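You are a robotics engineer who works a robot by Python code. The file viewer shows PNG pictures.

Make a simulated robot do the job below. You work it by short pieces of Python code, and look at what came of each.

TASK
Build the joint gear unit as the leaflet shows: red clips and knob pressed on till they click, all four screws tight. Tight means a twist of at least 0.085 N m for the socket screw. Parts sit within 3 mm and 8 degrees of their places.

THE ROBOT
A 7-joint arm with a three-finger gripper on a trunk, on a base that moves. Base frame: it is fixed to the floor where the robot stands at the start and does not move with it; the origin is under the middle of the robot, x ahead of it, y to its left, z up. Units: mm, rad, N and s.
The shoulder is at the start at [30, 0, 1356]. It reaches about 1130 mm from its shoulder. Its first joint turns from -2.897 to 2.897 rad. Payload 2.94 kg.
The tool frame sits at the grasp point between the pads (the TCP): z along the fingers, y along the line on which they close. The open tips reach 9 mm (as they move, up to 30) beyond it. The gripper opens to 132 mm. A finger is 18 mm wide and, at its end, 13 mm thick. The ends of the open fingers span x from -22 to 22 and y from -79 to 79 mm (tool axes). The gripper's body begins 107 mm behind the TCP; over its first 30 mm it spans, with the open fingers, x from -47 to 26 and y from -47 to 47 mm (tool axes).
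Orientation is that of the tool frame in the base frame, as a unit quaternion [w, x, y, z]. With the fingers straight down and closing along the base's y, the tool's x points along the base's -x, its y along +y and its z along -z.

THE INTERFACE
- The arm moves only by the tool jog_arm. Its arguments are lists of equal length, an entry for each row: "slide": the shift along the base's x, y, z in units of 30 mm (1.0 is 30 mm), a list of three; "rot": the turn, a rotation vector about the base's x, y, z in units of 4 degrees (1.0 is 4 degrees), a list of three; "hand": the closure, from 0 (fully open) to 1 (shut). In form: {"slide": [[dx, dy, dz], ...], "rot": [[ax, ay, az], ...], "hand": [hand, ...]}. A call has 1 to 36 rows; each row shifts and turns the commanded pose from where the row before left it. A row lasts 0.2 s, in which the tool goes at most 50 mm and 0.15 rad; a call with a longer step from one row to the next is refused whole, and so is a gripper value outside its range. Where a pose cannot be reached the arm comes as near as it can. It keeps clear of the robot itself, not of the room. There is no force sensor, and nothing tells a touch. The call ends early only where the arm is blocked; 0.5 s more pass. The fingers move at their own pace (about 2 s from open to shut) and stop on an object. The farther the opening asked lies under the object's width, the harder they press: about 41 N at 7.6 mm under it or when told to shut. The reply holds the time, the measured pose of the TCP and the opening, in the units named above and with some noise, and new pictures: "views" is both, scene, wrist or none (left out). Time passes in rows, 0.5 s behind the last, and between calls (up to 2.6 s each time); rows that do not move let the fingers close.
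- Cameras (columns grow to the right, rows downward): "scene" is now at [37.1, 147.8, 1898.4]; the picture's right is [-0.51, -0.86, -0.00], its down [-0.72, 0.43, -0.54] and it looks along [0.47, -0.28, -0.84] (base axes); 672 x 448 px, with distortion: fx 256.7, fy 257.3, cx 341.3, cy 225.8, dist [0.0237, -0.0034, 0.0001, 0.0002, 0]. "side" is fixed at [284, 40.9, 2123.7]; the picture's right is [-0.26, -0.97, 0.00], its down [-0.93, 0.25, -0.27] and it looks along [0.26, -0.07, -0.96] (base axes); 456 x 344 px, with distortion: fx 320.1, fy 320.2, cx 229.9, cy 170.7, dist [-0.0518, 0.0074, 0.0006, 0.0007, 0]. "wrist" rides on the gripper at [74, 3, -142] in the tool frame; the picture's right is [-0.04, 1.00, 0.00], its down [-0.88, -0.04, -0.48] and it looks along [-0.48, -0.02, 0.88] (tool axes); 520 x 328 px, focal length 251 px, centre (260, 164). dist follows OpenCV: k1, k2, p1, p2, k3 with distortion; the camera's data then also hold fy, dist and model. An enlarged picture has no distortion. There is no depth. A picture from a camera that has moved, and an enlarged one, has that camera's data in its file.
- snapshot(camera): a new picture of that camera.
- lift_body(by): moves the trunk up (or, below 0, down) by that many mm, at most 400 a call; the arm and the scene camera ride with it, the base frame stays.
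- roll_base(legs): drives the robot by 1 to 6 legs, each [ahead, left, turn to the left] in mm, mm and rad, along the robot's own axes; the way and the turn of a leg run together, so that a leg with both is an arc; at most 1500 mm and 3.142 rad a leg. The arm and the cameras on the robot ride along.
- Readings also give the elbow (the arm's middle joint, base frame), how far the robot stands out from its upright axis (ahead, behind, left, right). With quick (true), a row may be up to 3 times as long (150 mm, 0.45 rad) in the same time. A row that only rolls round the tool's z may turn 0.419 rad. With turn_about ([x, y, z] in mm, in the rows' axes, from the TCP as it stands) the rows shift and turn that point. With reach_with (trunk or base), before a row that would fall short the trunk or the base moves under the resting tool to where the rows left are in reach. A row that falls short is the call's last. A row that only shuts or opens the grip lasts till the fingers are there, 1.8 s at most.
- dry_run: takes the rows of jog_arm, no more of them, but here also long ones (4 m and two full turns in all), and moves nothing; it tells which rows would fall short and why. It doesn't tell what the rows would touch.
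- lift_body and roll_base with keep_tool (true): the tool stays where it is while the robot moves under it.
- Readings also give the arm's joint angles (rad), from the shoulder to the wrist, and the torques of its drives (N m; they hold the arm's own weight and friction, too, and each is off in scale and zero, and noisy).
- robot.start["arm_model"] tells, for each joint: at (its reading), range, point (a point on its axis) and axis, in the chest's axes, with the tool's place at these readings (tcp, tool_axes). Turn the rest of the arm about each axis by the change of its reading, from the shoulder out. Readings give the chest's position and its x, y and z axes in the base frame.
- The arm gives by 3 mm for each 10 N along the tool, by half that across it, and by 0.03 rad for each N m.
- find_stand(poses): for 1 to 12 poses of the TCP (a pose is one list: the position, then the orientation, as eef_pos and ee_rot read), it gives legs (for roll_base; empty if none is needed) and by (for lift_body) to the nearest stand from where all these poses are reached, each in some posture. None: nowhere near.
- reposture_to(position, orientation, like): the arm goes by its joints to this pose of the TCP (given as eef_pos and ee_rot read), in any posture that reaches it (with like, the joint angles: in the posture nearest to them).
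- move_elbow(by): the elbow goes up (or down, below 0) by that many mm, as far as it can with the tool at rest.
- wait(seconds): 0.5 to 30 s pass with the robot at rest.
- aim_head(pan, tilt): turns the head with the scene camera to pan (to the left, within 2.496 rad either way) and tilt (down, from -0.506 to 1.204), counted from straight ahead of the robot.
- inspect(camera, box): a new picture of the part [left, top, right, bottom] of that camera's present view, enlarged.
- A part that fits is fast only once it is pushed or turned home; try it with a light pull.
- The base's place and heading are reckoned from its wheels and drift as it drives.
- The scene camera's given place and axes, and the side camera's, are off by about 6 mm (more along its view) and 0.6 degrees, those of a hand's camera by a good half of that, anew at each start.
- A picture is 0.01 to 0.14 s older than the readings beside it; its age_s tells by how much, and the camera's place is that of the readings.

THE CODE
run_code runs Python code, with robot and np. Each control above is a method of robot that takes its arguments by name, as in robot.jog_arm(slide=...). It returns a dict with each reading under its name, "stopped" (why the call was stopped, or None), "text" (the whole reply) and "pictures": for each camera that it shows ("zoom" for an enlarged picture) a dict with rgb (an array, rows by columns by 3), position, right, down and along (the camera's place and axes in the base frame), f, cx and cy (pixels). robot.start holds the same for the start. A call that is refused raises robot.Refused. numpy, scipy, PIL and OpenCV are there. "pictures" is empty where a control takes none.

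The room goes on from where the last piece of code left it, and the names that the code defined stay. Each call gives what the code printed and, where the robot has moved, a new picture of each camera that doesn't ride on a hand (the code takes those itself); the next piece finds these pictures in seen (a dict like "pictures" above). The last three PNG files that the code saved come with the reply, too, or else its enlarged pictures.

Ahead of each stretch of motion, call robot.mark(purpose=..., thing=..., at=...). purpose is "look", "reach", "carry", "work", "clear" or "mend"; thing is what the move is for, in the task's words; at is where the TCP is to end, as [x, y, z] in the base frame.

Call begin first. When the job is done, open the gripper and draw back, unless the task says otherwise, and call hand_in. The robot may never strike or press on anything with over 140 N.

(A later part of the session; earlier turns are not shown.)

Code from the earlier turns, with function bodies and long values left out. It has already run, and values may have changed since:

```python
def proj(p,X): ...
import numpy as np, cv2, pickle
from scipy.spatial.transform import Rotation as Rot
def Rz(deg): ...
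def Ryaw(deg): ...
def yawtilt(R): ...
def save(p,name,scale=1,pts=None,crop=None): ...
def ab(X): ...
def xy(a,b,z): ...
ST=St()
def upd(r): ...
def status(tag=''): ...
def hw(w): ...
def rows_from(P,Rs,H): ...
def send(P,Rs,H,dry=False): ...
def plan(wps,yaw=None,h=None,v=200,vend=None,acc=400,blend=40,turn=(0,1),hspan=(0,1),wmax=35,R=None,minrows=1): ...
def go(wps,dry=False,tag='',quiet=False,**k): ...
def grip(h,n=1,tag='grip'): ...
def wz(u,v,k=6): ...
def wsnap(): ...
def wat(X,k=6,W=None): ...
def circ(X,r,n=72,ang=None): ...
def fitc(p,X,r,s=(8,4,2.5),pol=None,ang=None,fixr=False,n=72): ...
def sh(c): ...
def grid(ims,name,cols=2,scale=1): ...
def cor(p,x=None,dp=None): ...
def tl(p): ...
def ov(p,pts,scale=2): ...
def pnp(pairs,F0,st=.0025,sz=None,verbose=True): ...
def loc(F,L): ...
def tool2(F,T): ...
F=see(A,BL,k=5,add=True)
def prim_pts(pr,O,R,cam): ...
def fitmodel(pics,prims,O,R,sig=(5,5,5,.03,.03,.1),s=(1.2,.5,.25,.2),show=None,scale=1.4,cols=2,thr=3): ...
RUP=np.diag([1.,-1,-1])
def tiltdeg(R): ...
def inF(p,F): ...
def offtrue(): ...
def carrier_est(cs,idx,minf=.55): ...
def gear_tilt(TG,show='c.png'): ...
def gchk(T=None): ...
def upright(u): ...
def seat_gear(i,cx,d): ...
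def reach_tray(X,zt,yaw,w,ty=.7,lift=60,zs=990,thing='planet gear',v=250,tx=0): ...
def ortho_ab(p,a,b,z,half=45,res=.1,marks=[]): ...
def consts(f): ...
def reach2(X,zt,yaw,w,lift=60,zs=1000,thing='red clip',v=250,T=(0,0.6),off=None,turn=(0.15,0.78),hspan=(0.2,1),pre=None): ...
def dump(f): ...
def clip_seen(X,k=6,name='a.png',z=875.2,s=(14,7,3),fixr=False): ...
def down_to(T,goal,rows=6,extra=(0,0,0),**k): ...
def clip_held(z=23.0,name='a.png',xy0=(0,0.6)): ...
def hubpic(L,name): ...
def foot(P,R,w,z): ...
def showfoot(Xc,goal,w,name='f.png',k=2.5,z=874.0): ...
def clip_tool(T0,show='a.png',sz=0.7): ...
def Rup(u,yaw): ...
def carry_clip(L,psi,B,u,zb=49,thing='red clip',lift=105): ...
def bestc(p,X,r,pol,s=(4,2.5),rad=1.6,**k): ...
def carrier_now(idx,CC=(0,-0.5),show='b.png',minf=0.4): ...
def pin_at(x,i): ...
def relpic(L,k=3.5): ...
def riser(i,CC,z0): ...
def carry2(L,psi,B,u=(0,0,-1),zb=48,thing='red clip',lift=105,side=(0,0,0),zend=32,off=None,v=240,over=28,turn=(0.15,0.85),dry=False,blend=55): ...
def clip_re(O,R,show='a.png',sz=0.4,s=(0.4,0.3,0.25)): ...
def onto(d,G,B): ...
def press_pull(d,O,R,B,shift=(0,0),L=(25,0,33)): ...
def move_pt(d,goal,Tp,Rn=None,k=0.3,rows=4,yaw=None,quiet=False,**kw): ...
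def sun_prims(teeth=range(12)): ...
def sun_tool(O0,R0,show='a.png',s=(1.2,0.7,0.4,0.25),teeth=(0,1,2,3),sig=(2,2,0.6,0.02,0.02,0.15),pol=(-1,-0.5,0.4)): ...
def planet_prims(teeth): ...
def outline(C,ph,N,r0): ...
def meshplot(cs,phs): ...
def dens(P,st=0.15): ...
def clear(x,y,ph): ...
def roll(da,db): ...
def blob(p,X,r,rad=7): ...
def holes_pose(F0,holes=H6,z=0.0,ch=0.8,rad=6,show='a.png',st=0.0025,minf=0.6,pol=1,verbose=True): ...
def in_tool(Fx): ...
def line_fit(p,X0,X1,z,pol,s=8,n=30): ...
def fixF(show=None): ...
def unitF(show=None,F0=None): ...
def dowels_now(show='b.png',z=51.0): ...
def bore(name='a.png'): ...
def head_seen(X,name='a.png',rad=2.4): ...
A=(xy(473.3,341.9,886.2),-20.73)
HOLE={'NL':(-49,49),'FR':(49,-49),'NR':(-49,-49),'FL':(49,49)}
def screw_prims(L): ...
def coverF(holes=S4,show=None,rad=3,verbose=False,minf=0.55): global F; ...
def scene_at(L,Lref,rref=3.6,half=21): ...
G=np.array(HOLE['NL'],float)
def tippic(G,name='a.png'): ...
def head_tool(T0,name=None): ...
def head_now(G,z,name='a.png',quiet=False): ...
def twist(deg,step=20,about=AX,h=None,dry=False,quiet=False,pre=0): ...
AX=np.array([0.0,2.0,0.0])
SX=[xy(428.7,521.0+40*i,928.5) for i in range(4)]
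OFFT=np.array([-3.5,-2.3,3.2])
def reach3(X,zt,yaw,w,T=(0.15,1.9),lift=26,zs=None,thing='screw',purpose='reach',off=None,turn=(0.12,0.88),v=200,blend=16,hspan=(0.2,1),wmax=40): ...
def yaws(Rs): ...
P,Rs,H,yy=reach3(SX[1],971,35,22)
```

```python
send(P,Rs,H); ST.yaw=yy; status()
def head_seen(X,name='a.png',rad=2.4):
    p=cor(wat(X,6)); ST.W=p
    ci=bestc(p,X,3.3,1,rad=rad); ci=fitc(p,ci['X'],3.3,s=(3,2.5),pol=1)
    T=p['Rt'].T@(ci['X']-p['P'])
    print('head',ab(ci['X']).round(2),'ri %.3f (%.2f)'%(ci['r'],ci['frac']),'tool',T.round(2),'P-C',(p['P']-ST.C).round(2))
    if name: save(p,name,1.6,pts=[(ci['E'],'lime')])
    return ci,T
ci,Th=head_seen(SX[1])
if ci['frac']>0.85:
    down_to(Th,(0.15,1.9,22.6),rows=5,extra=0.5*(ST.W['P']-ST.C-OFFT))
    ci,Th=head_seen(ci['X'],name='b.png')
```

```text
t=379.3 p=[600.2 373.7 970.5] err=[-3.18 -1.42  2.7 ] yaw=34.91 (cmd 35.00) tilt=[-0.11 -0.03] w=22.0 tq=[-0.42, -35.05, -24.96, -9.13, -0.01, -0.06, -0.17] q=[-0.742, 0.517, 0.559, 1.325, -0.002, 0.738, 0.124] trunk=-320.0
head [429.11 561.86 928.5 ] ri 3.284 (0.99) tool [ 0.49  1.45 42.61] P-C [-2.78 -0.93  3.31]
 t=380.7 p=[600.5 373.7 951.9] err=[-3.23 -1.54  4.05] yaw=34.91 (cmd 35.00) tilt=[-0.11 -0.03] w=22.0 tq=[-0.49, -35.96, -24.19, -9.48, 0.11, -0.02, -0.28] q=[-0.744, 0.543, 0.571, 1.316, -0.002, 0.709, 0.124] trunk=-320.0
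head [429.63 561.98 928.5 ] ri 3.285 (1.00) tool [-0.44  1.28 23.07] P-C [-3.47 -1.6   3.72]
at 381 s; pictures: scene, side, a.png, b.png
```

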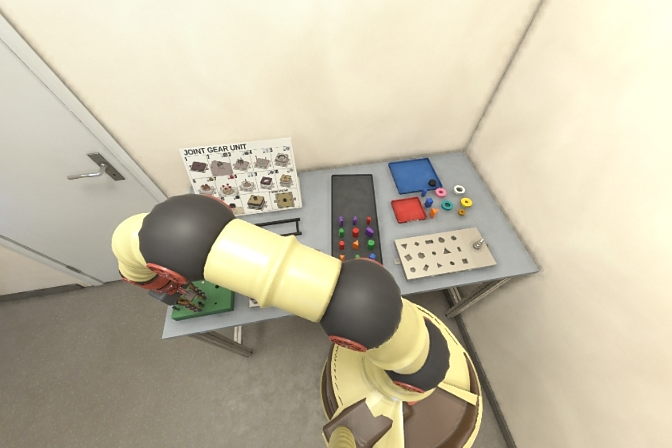

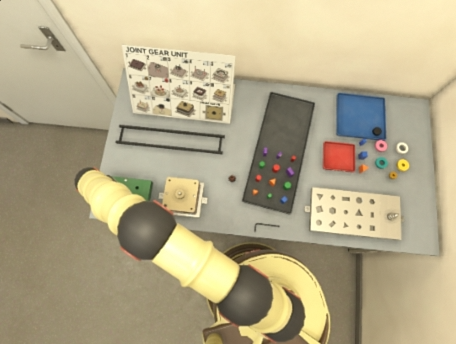

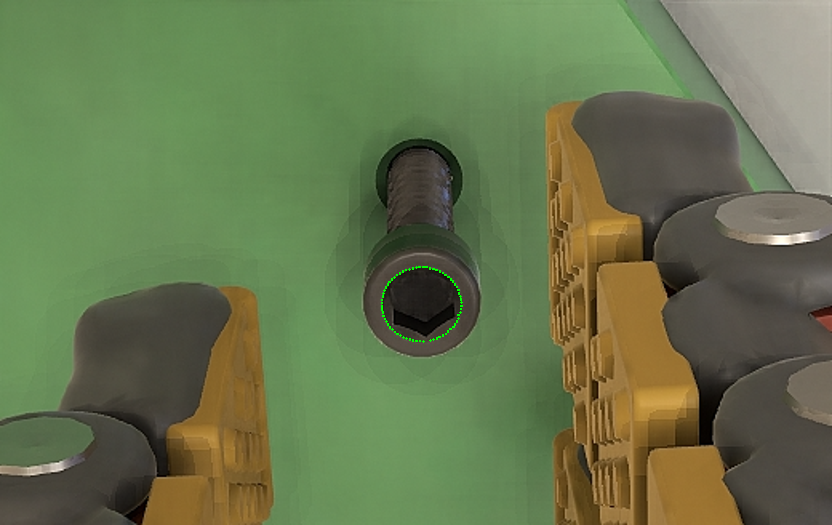

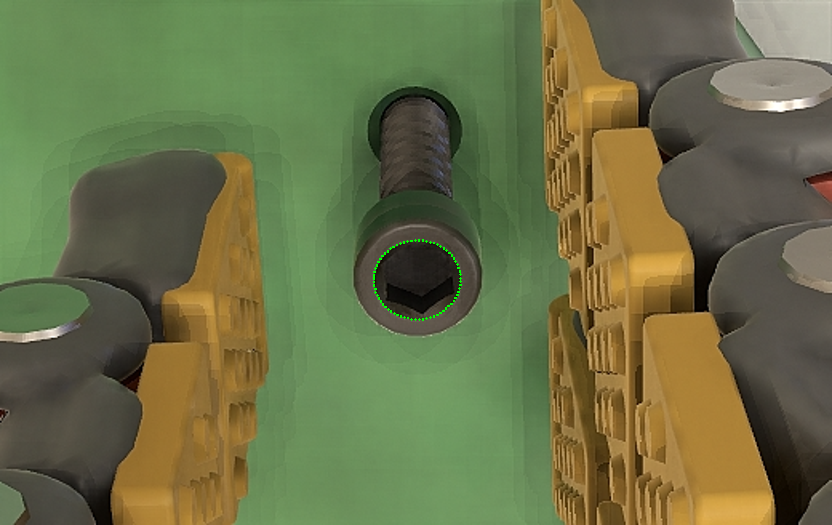

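```python
grip(hw(1.5))
O,zx0,p=head_tool((0.1,1.9,22.8),name='a.png')
def screw_tool(zh,show='b.png',L=62.0):
    W=tl(wsnap()); p=tl(wz(*proj(W,np.array([0,1.3,zh+38.]))[0],6))
    PR=[dict(t='c',c=(0,0,0),r=3.3,pol=1,ang=np.arange(-10,200,6)),
        dict(t='s',c=(0,0),r=3.0,z=(-L+3,-22),n=24,sides=(1,),pol=1),dict(t='s',c=(0,0),r=3.0,z=(-L+3,-22),n=24,sides=(-1,),pol=1),
        dict(t='c',c=(0,0,-L+0.7),r=3.0,pol=1,ang=np.arange(30,91,6)),dict(t='c',c=(0,0,-L),r=2.35,pol=1,ang=np.arange(-30,31,6))]
    U1=proj(p,prim_pts(PR[1],np.array([0,1.9,zh]),RUP,p['position'])[0]); U2=proj(p,prim_pts(PR[2],np.array([0,1.9,zh]),RUP,p['position'])[0])
    PR.pop(2 if U1[:,0].mean()<U2[:,0].mean() else 1)
    best=None
    for tx in (0,0.02,-0.02,0.04,-0.04):
      for ty in (0,0.025,-0.025):
        R0=Rot.from_rotvec([ty,tx,0]).as_matrix()@RUP
        O,R,inf=fitmodel([p],PR,np.array([0.15,1.9,zh]),R0,sig=(0.15,0.6,0.15,0.05,0.05,0.001),s=(0.7,0.35,0.25),thr=2)
        sc=inf['n']*inf['inl']
        if best is None or sc>best[0]: best=(sc,O,R)
    O,R,inf=fitmodel([p],PR,best[1],best[2],sig=(0.15,0.6,0.15,0.05,0.05,0.001),s=(0.25,),thr=2,show=show,scale=2,cols=1)
    T=O+R@[0,0,-L]; print('head',O.round(2),'tip',T.round(2),'tilt',tiltdeg(R),inf['n'],inf['inl'],inf['rms'])
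    return O,T
zh=O[2]+(O[0]-0.15)/0.45
if 3<ST.r['grip_width']<8:
    OFFM=np.array([-4.6,0.9,2.0])
    carry2(HOLE['FR'],200,np.array([0.15,1.9,zh+62]),(0,0,-1),zb=64,thing='screw',zend=0,over=30,lift=112,v=180,blend=30,turn=(0.15,0.92))
    HEAD,TIP=screw_tool(zh)
    coverF(); d=tool2(F,TIP); print('tip',d.round(2))
```

```text
grip t=381.8 p=[599.1 373.8 950.3] err=[-4.63 -1.44  2.45] yaw=35.02 (cmd 35.00) tilt=[ 0.14 -0.07] w=4.8 tq=[-1.14, -35.35, -24.68, -9.55, 0.09, 0.11, -0.24] q=[-0.742, 0.536, 0.574, 1.323, 0.002, 0.698, 0.12] trunk=-320.0
head in tool [-0.06  1.98 22.8 ] 26 1.0 -> z at x=0: 22.66
 t=388.8 p=[ 592.4   90.8 1033.3] err=[-3.84 -2.55  2.77] yaw=178.85 (cmd 179.27) tilt=[-0.34  0.23] w=4.8 tq=[-1.0, -25.4, -22.05, -8.75, -0.04, -0.03, -0.3] q=[-0.312, 0.11, 0.656, 1.735, -0.003, 0.644, -2.817] trunk=-320.0
head [ 0.13  1.99 22.37] tip [-0.42  1.03 84.36] tilt [0.51 0.89] 74 0.99 0.021
frame [473.01 341.44 886.25] -20.71 2 holes; off [-4.08 -0.82  3.  ]
tip [ 49.08 -49.35  62.98]
at 389 s; pictures: scene, side, a.png, b.png
```

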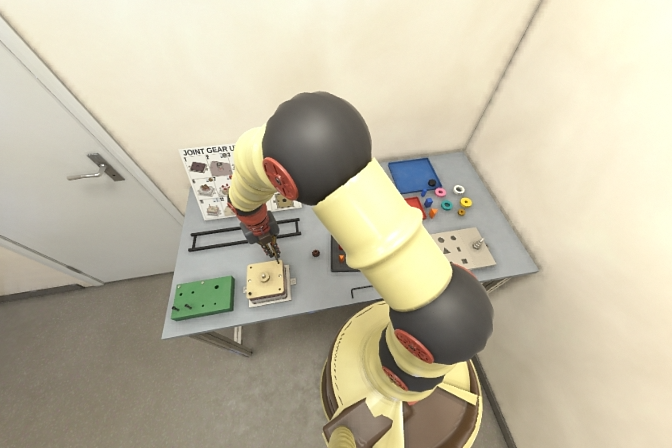

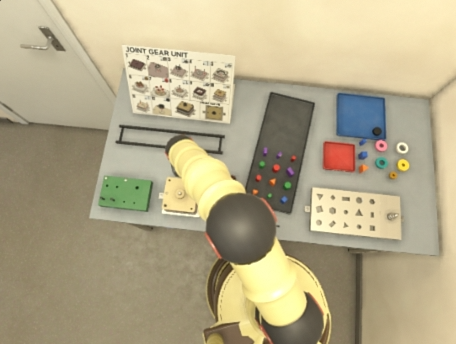

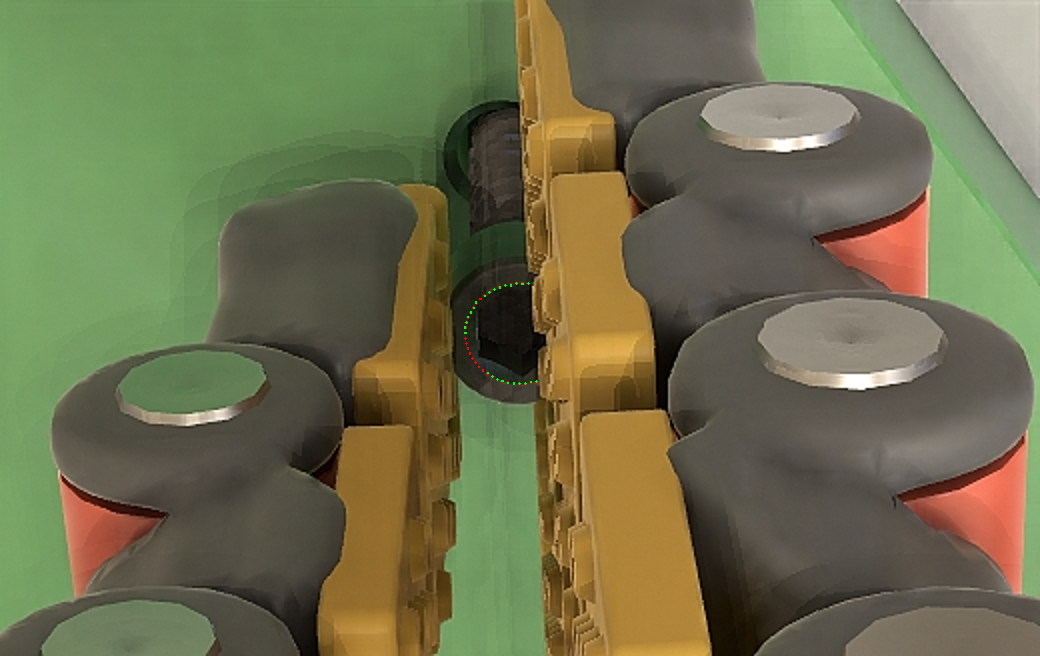

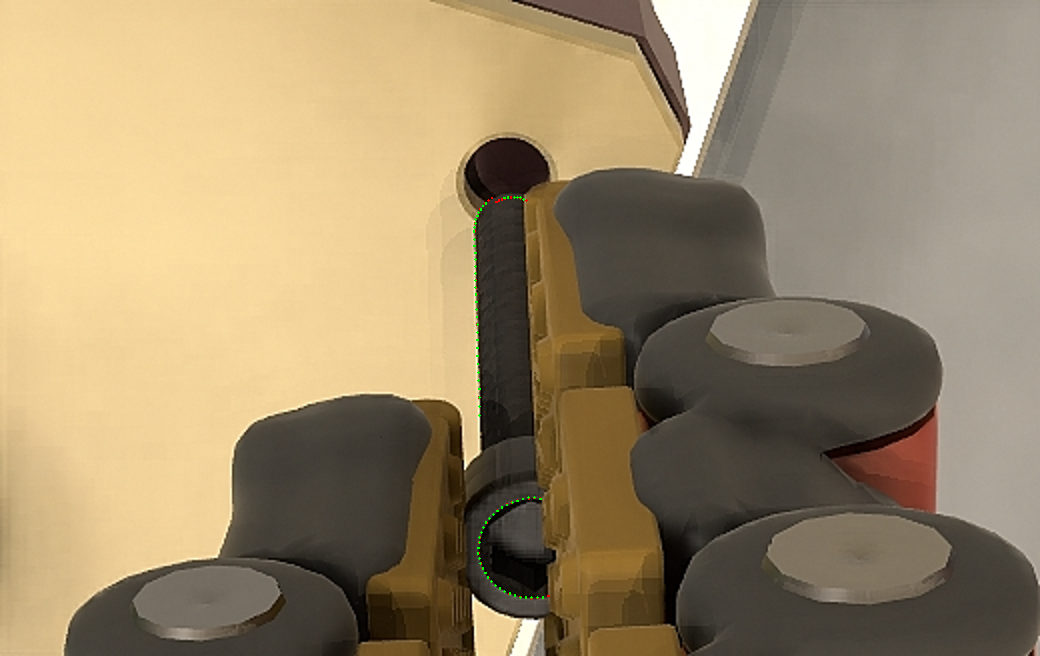

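```python
G=np.array(HOLE['FR'],float)
def where():
    coverF(); d=tool2(F,TIP); h=tool2(F,HEAD); print('   tip',d.round(2),'head',h.round(2)); return d,h
move_pt(d,(G[0],G[1]-0.2,43.0),TIP,k=0.0,rows=7)
d,h=where()
if d[2]<45:
    move_pt(h,(G[0]-0.2,G[1]-0.3,77.0),HEAD,k=0.2,rows=7)
    d,h=where()
save(ST.W,'w.png',2)
```

```text
t=390.6 p=[ 593.3   91.1 1012.8] err=[-2.92 -2.42  2.25] yaw=178.85 (cmd 179.27) tilt=[-0.34  0.23] w=4.8 tq=[-1.33, -25.77, -22.24, -8.47, -0.14, -0.02, -0.21] q=[-0.314, 0.138, 0.674, 1.728, -0.003, 0.606, -2.815] trunk=-320.0
frame [474.08 341.11 886.2 ] -20.73 1 holes; off [-3.83 -0.03  2.49]
   tip [ 48.71 -48.48  42.49] head [ 49.72 -48.81 104.48]
 t=392.3 p=[593.   90.6 985.8] err=[-2.39 -2.66  2.63] yaw=178.85 (cmd 179.27) tilt=[-0.34  0.23] w=4.8 tq=[-1.1, -25.45, -21.4, -8.3, -0.11, 0.1, -0.38] q=[-0.316, 0.173, 0.7, 1.717, -0.003, 0.553, -2.813] trunk=-320.0
frame [474.9  340.95 886.2 ] -20.73 1 holes; off [-4.45  0.61  2.92]
   tip [ 47.19 -48.81  15.53] head [ 48.17 -49.2   77.52]
at 392 s; pictures: scene, side, w.png
```

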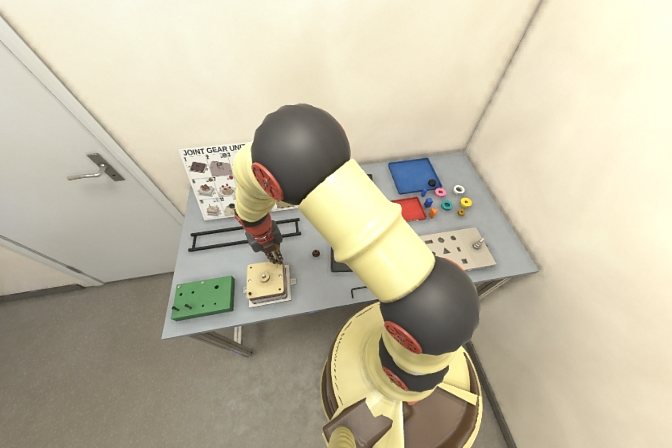

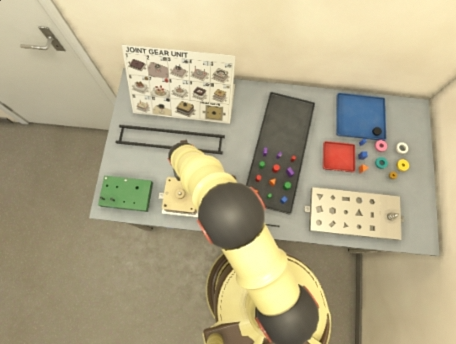

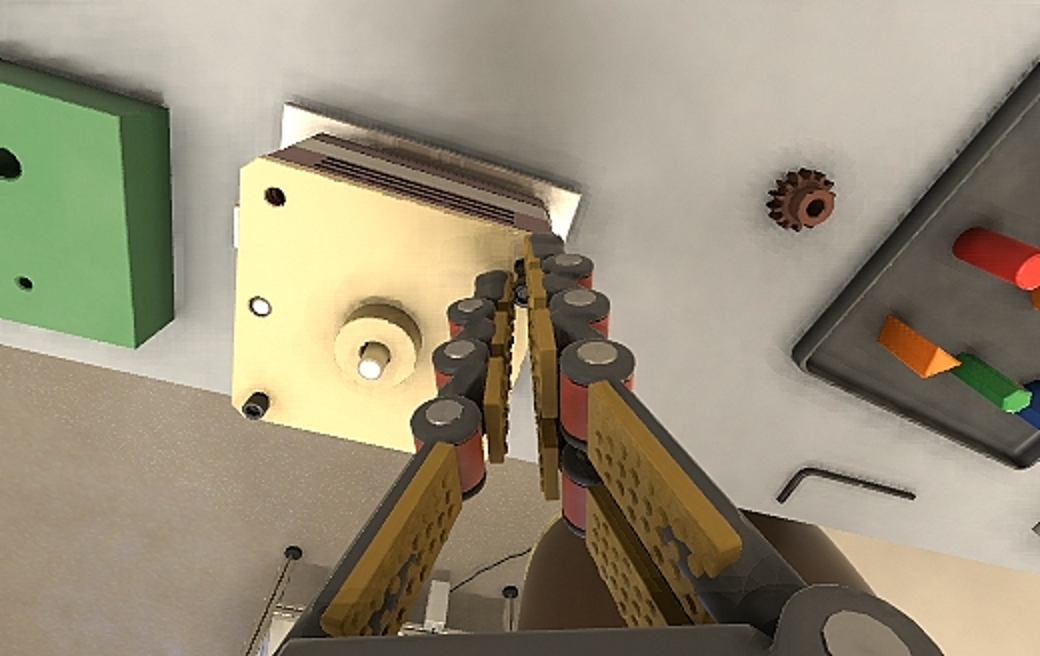

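```python
FEAT={'NL':(-49,49,51.2,3.57),'FR':(49,-49,51.2,3.57),'NR':(-49,-49,51.2,3.57),'FL':(49,49,51.2,3.57),'dL':(0,52,51.2,4.46),'dR':(0,-52,51.2,4.46),'bore':(0,0,65.0,5.78)}
FILLED={'NL','FR'}; HEADS={}
def coverF(show=None,verbose=False,minf=0.42,F0=None):
    global F
    F0=F0 or A
    W=cor(wsnap()); prs=[]; ims=[]; used=[]
    fe={k:v for k,v in FEAT.items() if k not in FILLED}; fe.update(HEADS)
    for n,(x_,y_,z_,r) in fe.items():
        X=loc(F0,(x_,y_,z_)); u,v=proj(W,X)[0]
        if not(6<u<514 and 6<v<322): continue
        p=cor(wz(u,v,6)); c=bestc(p,X,r,1,s=(3.5,2.5),rad=1.6)
        c2=fitc(p,c['X'],r,s=(2.5,),pol=1) if c is not None else None
        good=c2 is not None and c['frac']>minf and abs(c2['r']-r)<0.15 and np.linalg.norm(c['X']-X)<3.2
        if good: prs.append(((x_,y_,z_),c2 if c2['frac']>0.8 else c)); used.append(n)
        if verbose: print('  ',n,good,None if c2 is None else (round(c['frac'],2),round(c2['r'],2)))
        if c is not None and show:
            u,v=c['uv']*2; ims.append(ov(p,[(c['E'],'lime' if good else 'red')],2).crop((u-130,v-130,u+130,v+130)))
    if show and ims: grid(ims,show,4)
    F=pnp(prs,F0[:2],st=0.002,verbose=verbose); ST.W=W; ST.prs=prs
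    print('frame',ab(F[0]).round(2),'%.2f'%F[1],used,'off',offtrue().round(2)); return F
coverF('a.png',True); print(tool2(F,HEAD))
```

```text
NR False (np.float64(0.22), np.float64(4.29))
   FL True (np.float64(1.0), np.float64(3.58))
   dL True (np.float64(0.97), np.float64(4.49))
   dR False (np.float64(0.28), np.float64(4.4))
   bore False (np.float64(0.4), np.float64(5.93))
frame [474.55 341.32 885.37] yaw -20.78 tilt mrad [-0. -0.] res px 0.0
frame [474.55 341.32 885.37] -20.78 ['FL', 'dL'] off [-4.34  0.12  3.75]
[ 48.56 -49.52  78.35]
at 392 s; pictures: a.png
```

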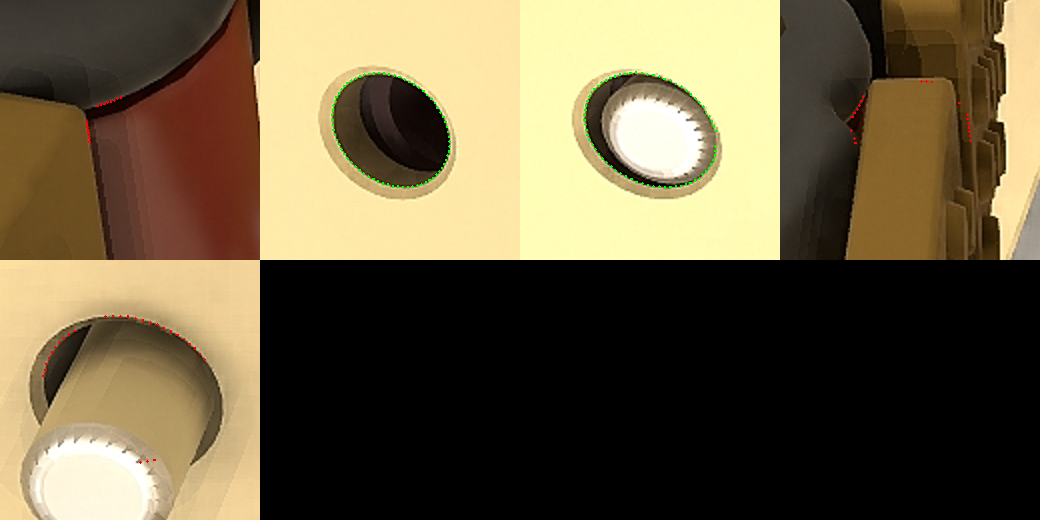

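```python
HEADS['hNL']=(-49.29,48.35,60.8,3.28); FEAT.pop('bore')
d,h=where()
robot.mark(purpose='work',thing='screw',at=loc(A,(G[0],G[1],84)).round(1).tolist())
move_pt(h,(G[0]-0.2,G[1]-0.2,60.5),HEAD,k=0.1,rows=5)
d,h=where()
O,zx0,p=head_tool(HEAD,name='a.png')
```

```text
frame [474.43 341.36 885.32] -20.88 ['FL', 'dL', 'hNL'] off [-4.2  -0.08  3.72]
   tip [ 47.8  -49.1   16.34] head [ 48.79 -49.57  78.33]
 t=393.5 p=[592.1  91.5 970.6] err=[-3.5  -2.02  5.09] yaw=178.85 (cmd 179.27) tilt=[-0.22  0.46] w=4.8 tq=[-0.17, -25.66, -22.91, -8.82, -0.3, -0.62, -0.27] q=[-0.312, 0.202, 0.716, 1.703, -0.002, 0.524, -2.817] trunk=-320.0
frame [473.6  341.42 887.33] -20.96 ['FL', 'dL', 'hNL'] off [-4.09 -0.36  3.76]
   tip [ 47.9  -48.92  -1.28] head [ 49.07 -49.39  60.71]
head in tool [ 0.    2.02 22.37] 35 0.97 -> z at x=0: 22.37
at 394 s; pictures: scene, side, a.png
```

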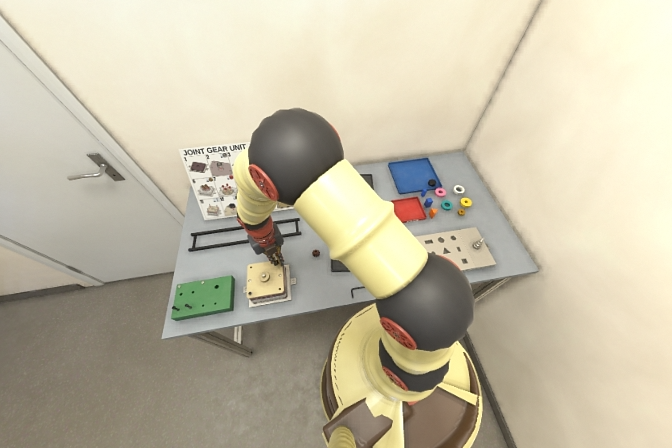

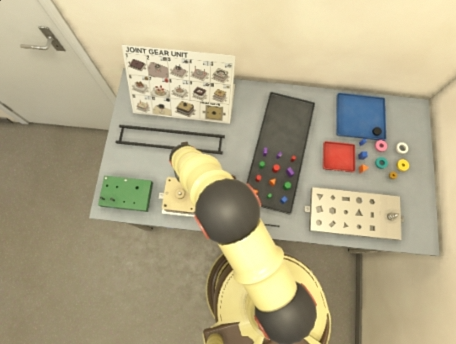

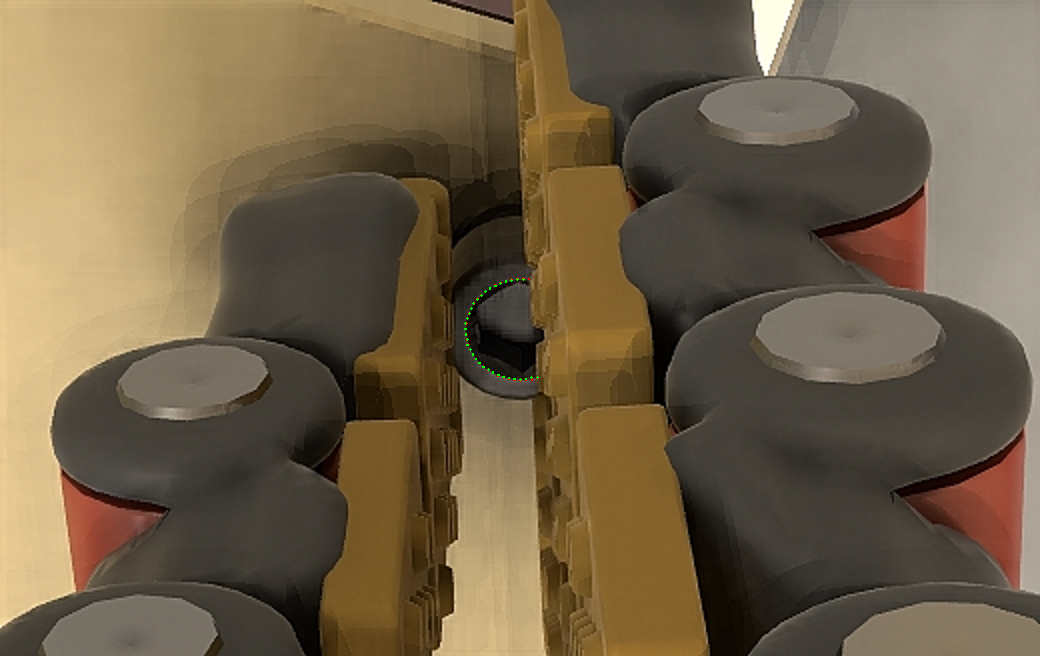

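```python
go([ST.C+np.array([0,0,-1.6])],minrows=1,R=ST.CR)
d,h=where()
lim=ST.r["joints allow a turn about the tool's z of"]; print(lim)
twist(-320,step=21,about=AX)
d,h=where()
O,zx0,p=head_tool(HEAD,name='a.png')
```

```text
t=393.9 p=[592.   91.5 970.6] err=[-3.6  -2.02  6.69] yaw=178.85 (cmd 179.27) tilt=[-0.23  0.23] w=4.8 tq=[0.87, -22.89, -19.07, -7.46, -0.47, -0.65, -0.31] q=[-0.312, 0.204, 0.716, 1.702, -0.002, 0.524, -2.817] trunk=-320.0
frame [473.51 341.52 887.1 ] -20.89 ['FL', 'dL', 'hNL'] off [-4.2  -0.47  5.62]
   tip [ 48.03 -49.    -1.02] head [ 49.09 -49.53  60.97]
[5.76, -0.175]
 t=397.7 p=[589.8  90.6 968.4] err=[-4.51 -2.47  4.49] yaw=-140.63 (cmd -140.73) tilt=[-0.19  0.18] w=4.8 tq=[-2.39, -23.83, -21.35, -7.99, 0.46, -0.38, -0.4] q=[-0.316, 0.201, 0.717, 1.709, -0.003, 0.515, 2.763] trunk=-320.0
frame [474.1  341.59 886.28] -21.32 ['NR', 'FL', 'dL', 'dR', 'hNL'] off [-4.36 -0.19  4.8 ]
   tip [ 47.68 -49.85  -1.84] head [ 48.83 -49.41  60.15]
head in tool [ 0.03  2.07 22.37] 28 1.0 -> z at x=0: 22.43
at 398 s; pictures: scene, side, a.png
```

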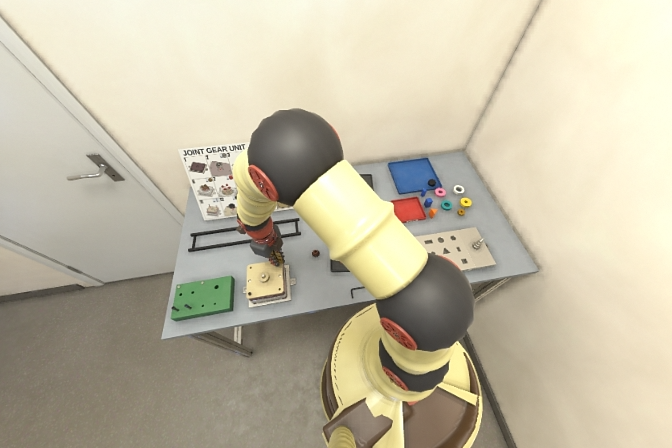

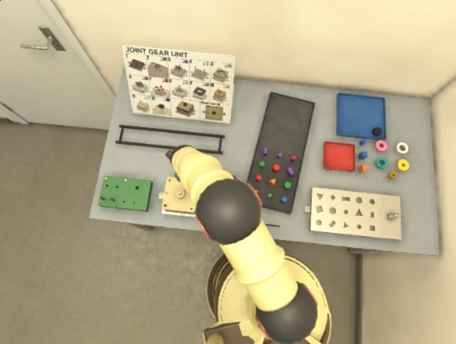

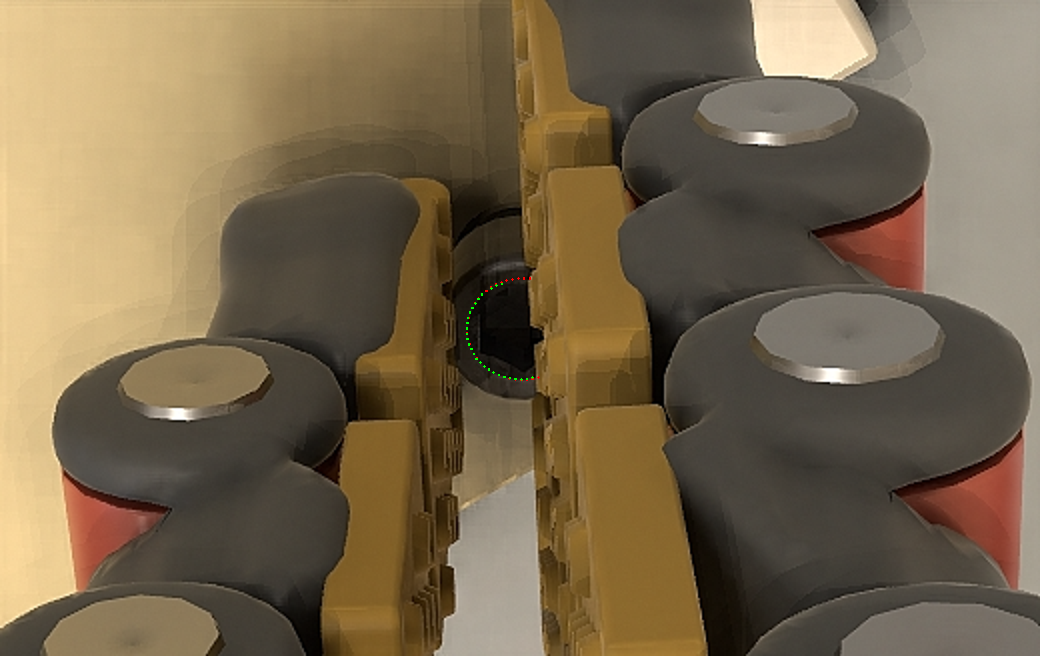

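```python
robot.mark(purpose='clear',thing='screw',at=(ST.p+np.array([0,0,44])).round(1).tolist())
grip(hw(20))
HEADS.clear(); coverF('a.png',True)
def head_at(G,z,name=None):
    p=inF(wz(*proj(inF(ST.W,F),np.r_[G,z-2])[0],6),F)
    c=bestc(p,np.r_[G,z],3.28,1,rad=1.6,s=(3,2.5))
    T=ST.W['Rt'].T@(F[0]+F[2]@c['X']-ST.W['P'])
    print('  head',c['X'].round(2),'frac %.2f'%c['frac'],'tool',T.round(2),'TCP z %.2f'%tool2(F,(0,0,0))[2])
    if name: save(p,name,1.6,pts=[(c['E'],'lime')])
    return c,T,p
c,T,p=head_at(G,60.5,'b.png'); head_at(np.array(HOLE['NL'],float),60.8)
def fetch(i,yaw,lift):
    P,Rs,H,yy=reach3(SX[i],970,yaw,22,lift=lift,blend=20)
    t=robot.dry_run(**rows_from(P[:36],Rs[:36],H[:36]))['text']
    if 'every row' not in t: print(t); return None,None
    send(P,Rs,H); ST.yaw=yy; status()
    ci,Th=head_seen(SX[i],name=None)
    if ci['frac']>0.85:
        down_to(Th,(0.15,1.9,22.4),rows=5,extra=0.5*(ST.W['P']-ST.C-OFFT))
        ci,Th=head_seen(ci['X'],name='c.png')
    return ci,Th
SX=[xy(429.2,521.7+40.1*i,928.5) for i in range(4)]
ci,Th=fetch(2,20,44)
```

```text
grip t=399.4 p=[591.5  92.7 966.3] err=[-2.81 -0.37  2.39] yaw=-140.74 (cmd -140.73) tilt=[-0.18  0.18] w=19.8 tq=[-1.34, -25.77, -21.9, -7.84, -0.09, -0.13, -0.24] q=[-0.318, 0.204, 0.717, 1.709, -0.003, 0.513, 2.766] trunk=-320.0
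   NR True (np.float64(1.0), np.float64(3.58))
   FL True (np.float64(1.0), np.float64(3.59))
   dL True (np.float64(1.0), np.float64(4.5))
   dR False (np.float64(0.11), np.float64(4.68))
frame [473.43 341.04 886.1 ] yaw -20.83 tilt mrad [ 1.08 -0.55] res px 0.0775
frame [473.43 341.04 886.1 ] -20.83 ['NR', 'FL', 'dL'] off [-3.93  1.59  2.8 ]
  head [ 48.88 -49.35  60.5 ] frac 1.00 tool [-0.86  3.56 20.02] TCP z 80.51
  head [-49.3   48.61  60.8 ] frac 1.00 tool [  35.19 -130.36   19.47] TCP z 80.51
 t=406.5 p=[616.  410.9 969.5] err=[-1.82 -2.07  2.7 ] yaw=19.81 (cmd 20.00) tilt=[ 0.17 -0.32] w=22.0 tq=[-1.1, -36.09, -25.68, -10.66, 0.16, 0.01, -0.28] q=[-0.77, 0.604, 0.513, 1.227, -0.003, 0.787, 0.417] trunk=-320.0
head [429.84 601.8  928.5 ] ri 3.275 (0.99) tool [ 2.41  0.95 40.65] P-C [-1.38 -1.02  2.37]
 t=408.0 p=[615.  411.1 949.8] err=[-2.08 -0.85  1.67] yaw=19.70 (cmd 20.00) tilt=[ 0.06 -0.34] w=22.0 tq=[-0.45, -37.67, -25.92, -10.23, 0.04, -0.04, -0.36] q=[-0.771, 0.628, 0.522, 1.218, -0.003, 0.761, 0.419] trunk=-320.0
head [430.19 601.23 928.5 ] ri 3.286 (1.00) tool [ 1.01  0.05 21.65] P-C [-2.02 -0.24  2.03]
at 408 s; pictures: scene, side, a.png, b.png, c.png
```

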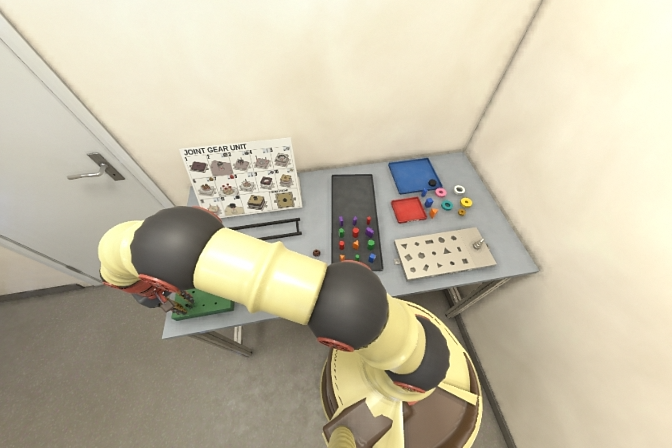

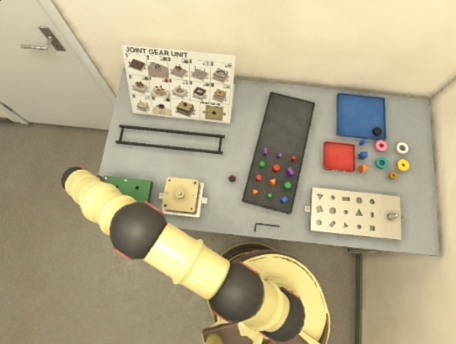

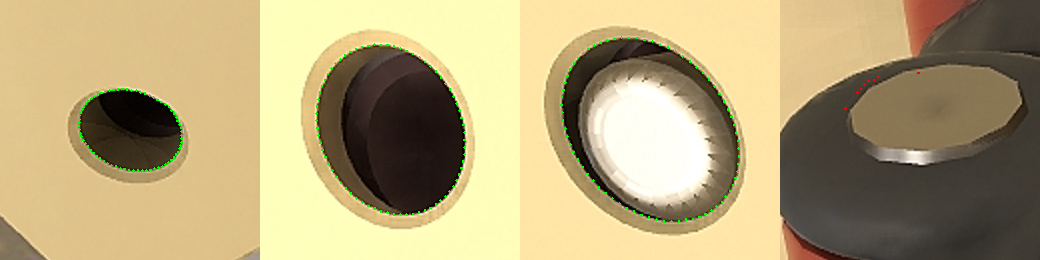

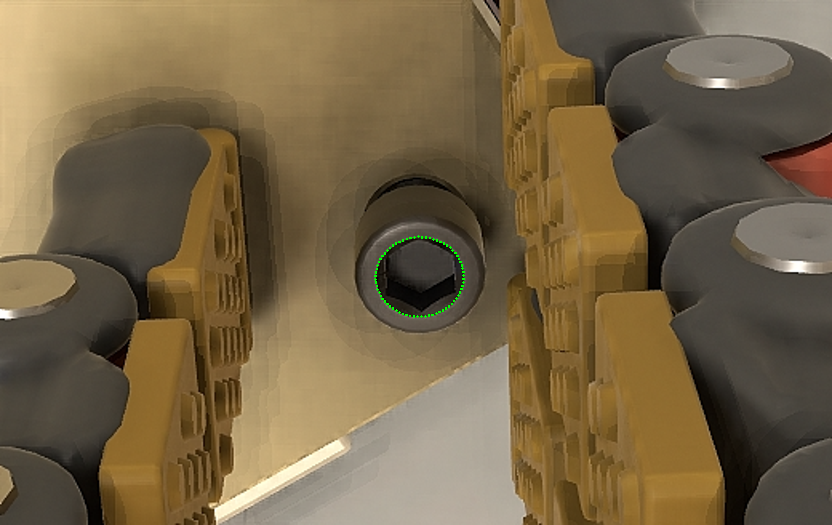

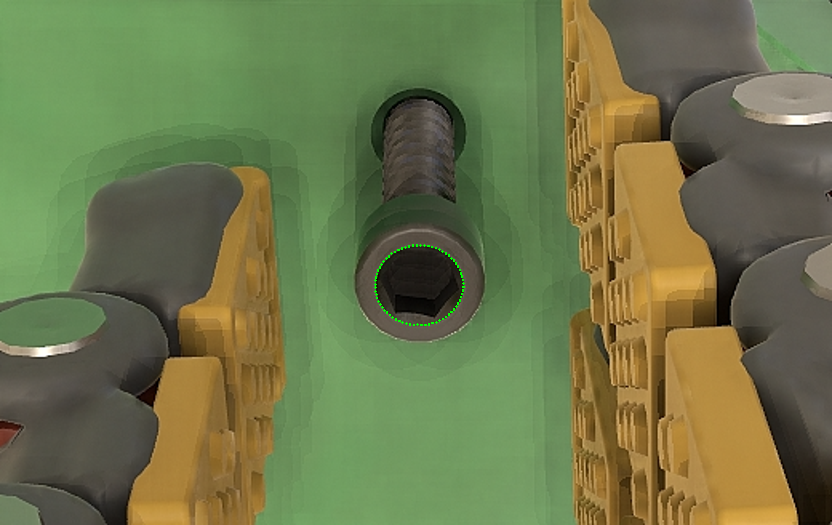

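```python
def centre_head(ci,Th,goal=(0.15,1.8,21.8)):
    for it in range(2):
        e=Th-np.array(goal)
        if np.hypot(e[0],e[1])<0.95: break
        down_to(Th,Th-e*np.array([0.7,0.7,0.5]),rows=2,quiet=True)
        ci,Th=head_seen(ci['X'],name=None)
    return ci,Th
def take_screw(ci,Th,name,psi,lift=112,over=30):
    global HEAD,TIP
    ci,Th=centre_head(ci,Th)
    if np.hypot(Th[0]-0.15,Th[1]-1.8)>1.2: return None
    grip(hw(1.5))
    O,zx0,p=head_tool((0.1,1.9,Th[2]))
    zh=O[2]+(O[0]-0.15)/0.45
    if not 3<ST.r['grip_width']<8: return None
    carry2(HOLE[name],psi,np.array([0.15,1.9,zh+62]),(0,0,-1),zb=64,thing='screw',zend=0,over=over,lift=lift,v=180,blend=30,turn=(0.15,0.92))
    HEAD,TIP=screw_tool(zh)
    return where()
FILLED={'NL','FR'}; HEADS={'hNL':(-49.3,48.6,60.8,3.28),'hFR':(48.88,-49.35,60.5,3.28)}
o=take_screw(ci,Th,'NR',204)
```

```text
head [429.42 601.57 928.5 ] ri 3.283 (1.00) tool [-0.21  2.18 21.38] P-C [-2.93 -0.72  1.68]
grip t=409.9 p=[613.9 409.8 949.9] err=[-3.04 -0.79  1.7 ] yaw=19.92 (cmd 20.00) tilt=[ 0.02 -0.11] w=5.2 tq=[0.43, -36.67, -24.67, -9.6, -0.02, 0.01, -0.33] q=[-0.768, 0.625, 0.525, 1.223, -0.002, 0.759, 0.414] trunk=-320.0
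head in tool [ 0.16  2.   21.38] 28 1.0 -> z at x=0: 21.75
 t=418.2 p=[ 501.8  126.5 1032.7] err=[-2.66 -1.51  3.08] yaw=-176.79 (cmd -176.73) tilt=[-0.13  0.45] w=4.6 tq=[-1.01, -20.57, -20.19, -7.68, 0.02, 0.0, -0.25] q=[-0.459, -0.035, 0.7, 1.913, 0.0, 0.567, -2.749] trunk=-320.0
head [ 0.15  2.03 21.53] tip [-0.52  1.97 83.52] tilt [0.62 0.06] 71 0.99 0.039
frame [474.05 341.61 886.43] -20.80 ['NR', 'dL', 'dR', 'hNL', 'hFR'] off [-3.3   0.62  2.92]
   tip [-48.99 -49.14  62.82] head [-47.95 -48.55 124.81]
at 418 s; pictures: scene, side, b.png
```

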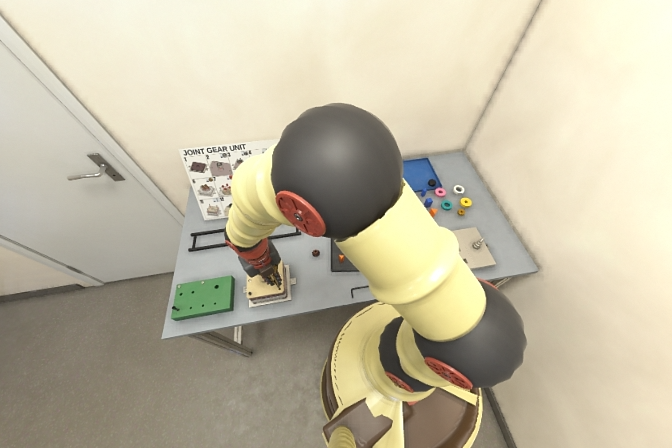

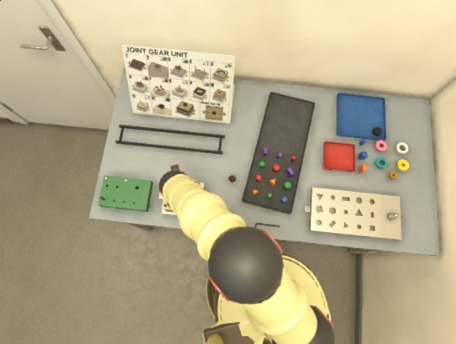

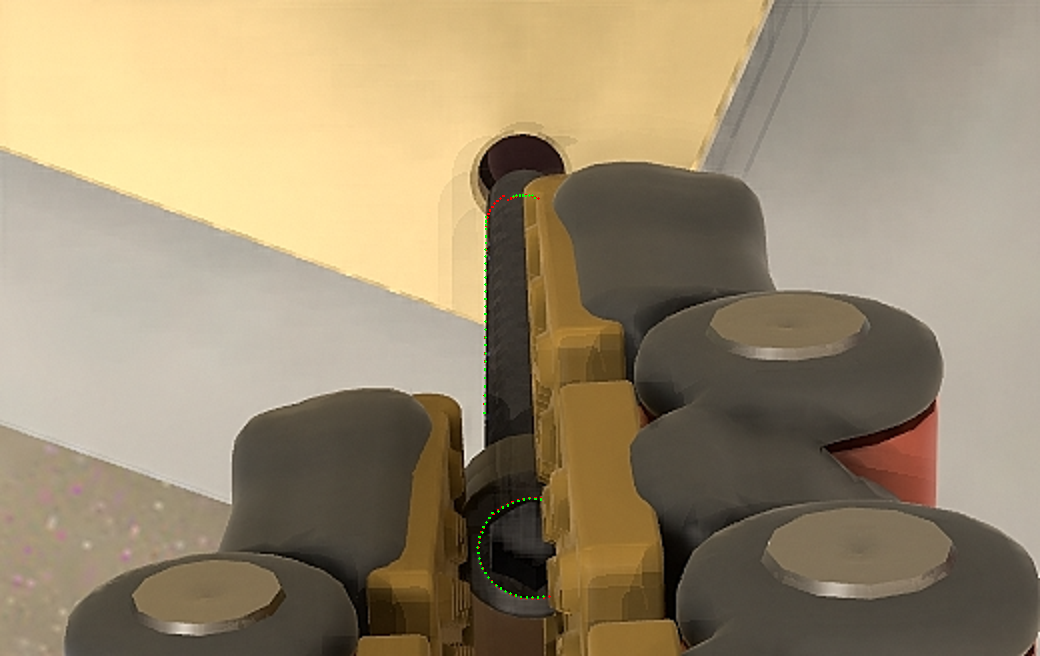

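```python
def tip_zoom(T,name='a.png',L=62.0):
    W=tl(wsnap()); ps_=[tl(wz(*proj(W,np.array([1,1.3,80.]))[0],6)) for i in range(3)]
    p=ps_[0]; I=np.mean([q['rgb'].astype(float) for q in ps_],0)
    q=dict(p); q['rgb']=(255*np.clip(I/255,0,1)**0.5).astype(np.uint8)
    pts=[(proj(p,circ(T+[0,0,-0.7],3,40)),'lime'),(proj(p,circ(T,2.35,30)),'yellow')]
    u,v=proj(p,T)[0]
    a_=ov(q,[],8).crop((8*u-350,8*v-450,8*u+350,8*v+300)); b_=ov(q,pts,8).crop((8*u-350,8*v-450,8*u+350,8*v+300))
    grid([a_,b_],name,2,0.8)
tip_zoom(np.array([1.6,2.0,83.5]))
```

```text
at 418 s; pictures: a.png
```

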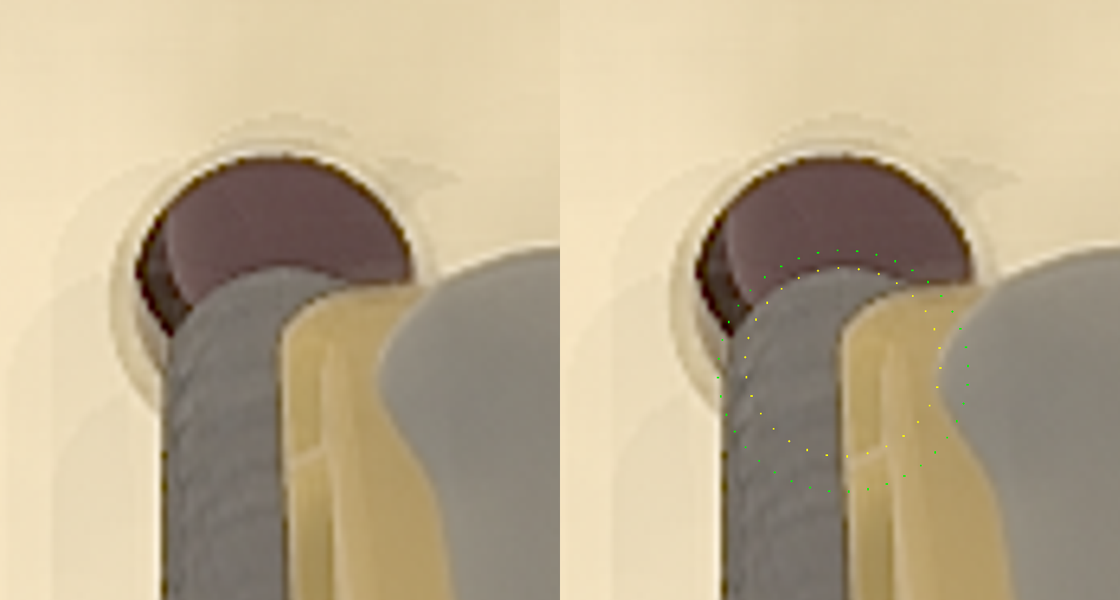

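```python
TIP=np.array([1.5,2.08,83.5]); G=np.array(HOLE['NR'],float)
d=tool2(F,TIP); print(d)
move_pt(d,(G[0],G[1],55.0),TIP,k=0.3,rows=4)
d,h=where()
def sink(d,h,G,name):
    if np.hypot(*(d[:2]-G))>1.0: print('not centred'); return d,h,False
    FILLED.add(name)
    move_pt(d,(G[0],G[1],42.0),TIP,k=0.0,rows=5)
    d,h=where()
    if d[2]>44.3: return d,h,False
    move_pt(h,(G[0]-0.1,G[1]-0.3,77.0),HEAD,k=0.2,rows=7)
    d,h=where()
    if h[2]>79.3: return d,h,False
    robot.mark(purpose='work',thing='screw',at=loc(A,(G[0],G[1],83.5)).round(1).tolist())
    move_pt(h,(G[0]-0.1,G[1]-0.3,60.2),HEAD,k=0.1,rows=5)
    d,h=where()
    return d,h,True
d,h,ok=sink(d,h,G,'NR')
O,zx0,p=head_tool(HEAD,name='a.png')
```

```text
[-47.09 -48.41  62.83]
 t=419.2 p=[ 501.   126.6 1023.1] err=[-1.86 -1.63  1.04] yaw=-176.79 (cmd -176.73) tilt=[-0.13  0.45] w=4.6 tq=[-1.24, -19.97, -20.87, -7.96, -0.16, 0.07, -0.16] q=[-0.459, -0.024, 0.712, 1.911, 0.0, 0.546, -2.749] trunk=-320.0
frame [474.51 342.98 883.87] -21.17 ['NR', 'dL', 'dR', 'hNL'] off [-0.08 -0.59  6.02]
   tip [-47.17 -49.38  58.44] head [-46.82 -47.97 120.41]
not centred
head in tool [ 0.17  2.07 21.53] 32 1.0 -> z at x=0: 21.91
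at 419 s; pictures: scene, side, a.png
```

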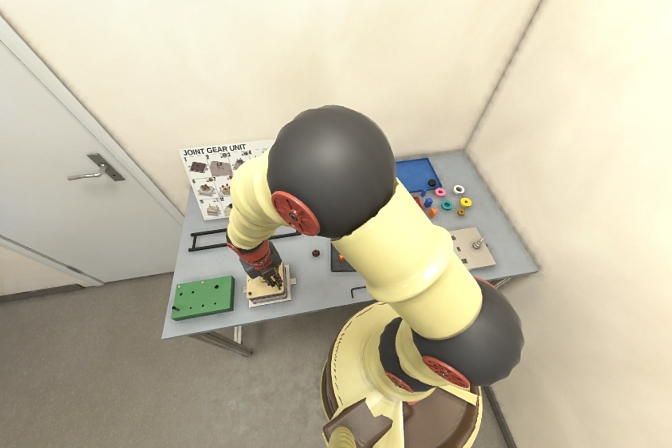

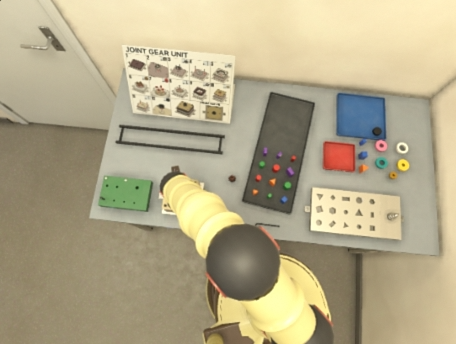

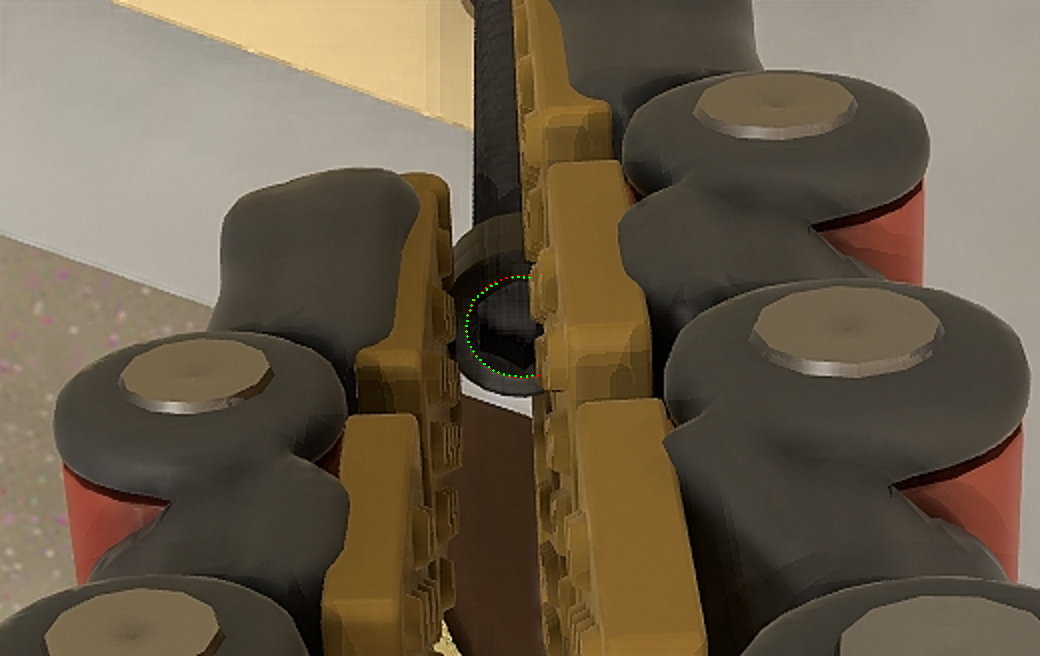

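```python
FILLED.add('NR'); coverF('b.png',True); d=tool2(F,TIP); print(d)
tip_zoom(TIP)
```

```text
dL True (np.float64(1.0), np.float64(4.5))
   dR True (np.float64(1.0), np.float64(4.5))
   hNL True (np.float64(1.0), np.float64(3.27))
frame [473.81 341.25 885.96] yaw -20.78 tilt mrad [-0.87  0.27] res px 0.2275
frame [473.81 341.25 885.96] -20.78 ['dL', 'dR', 'hNL'] off [-2.99 -0.02  1.7 ]
[-47.96 -48.85  54.05]
at 419 s; pictures: b.png, a.png
```

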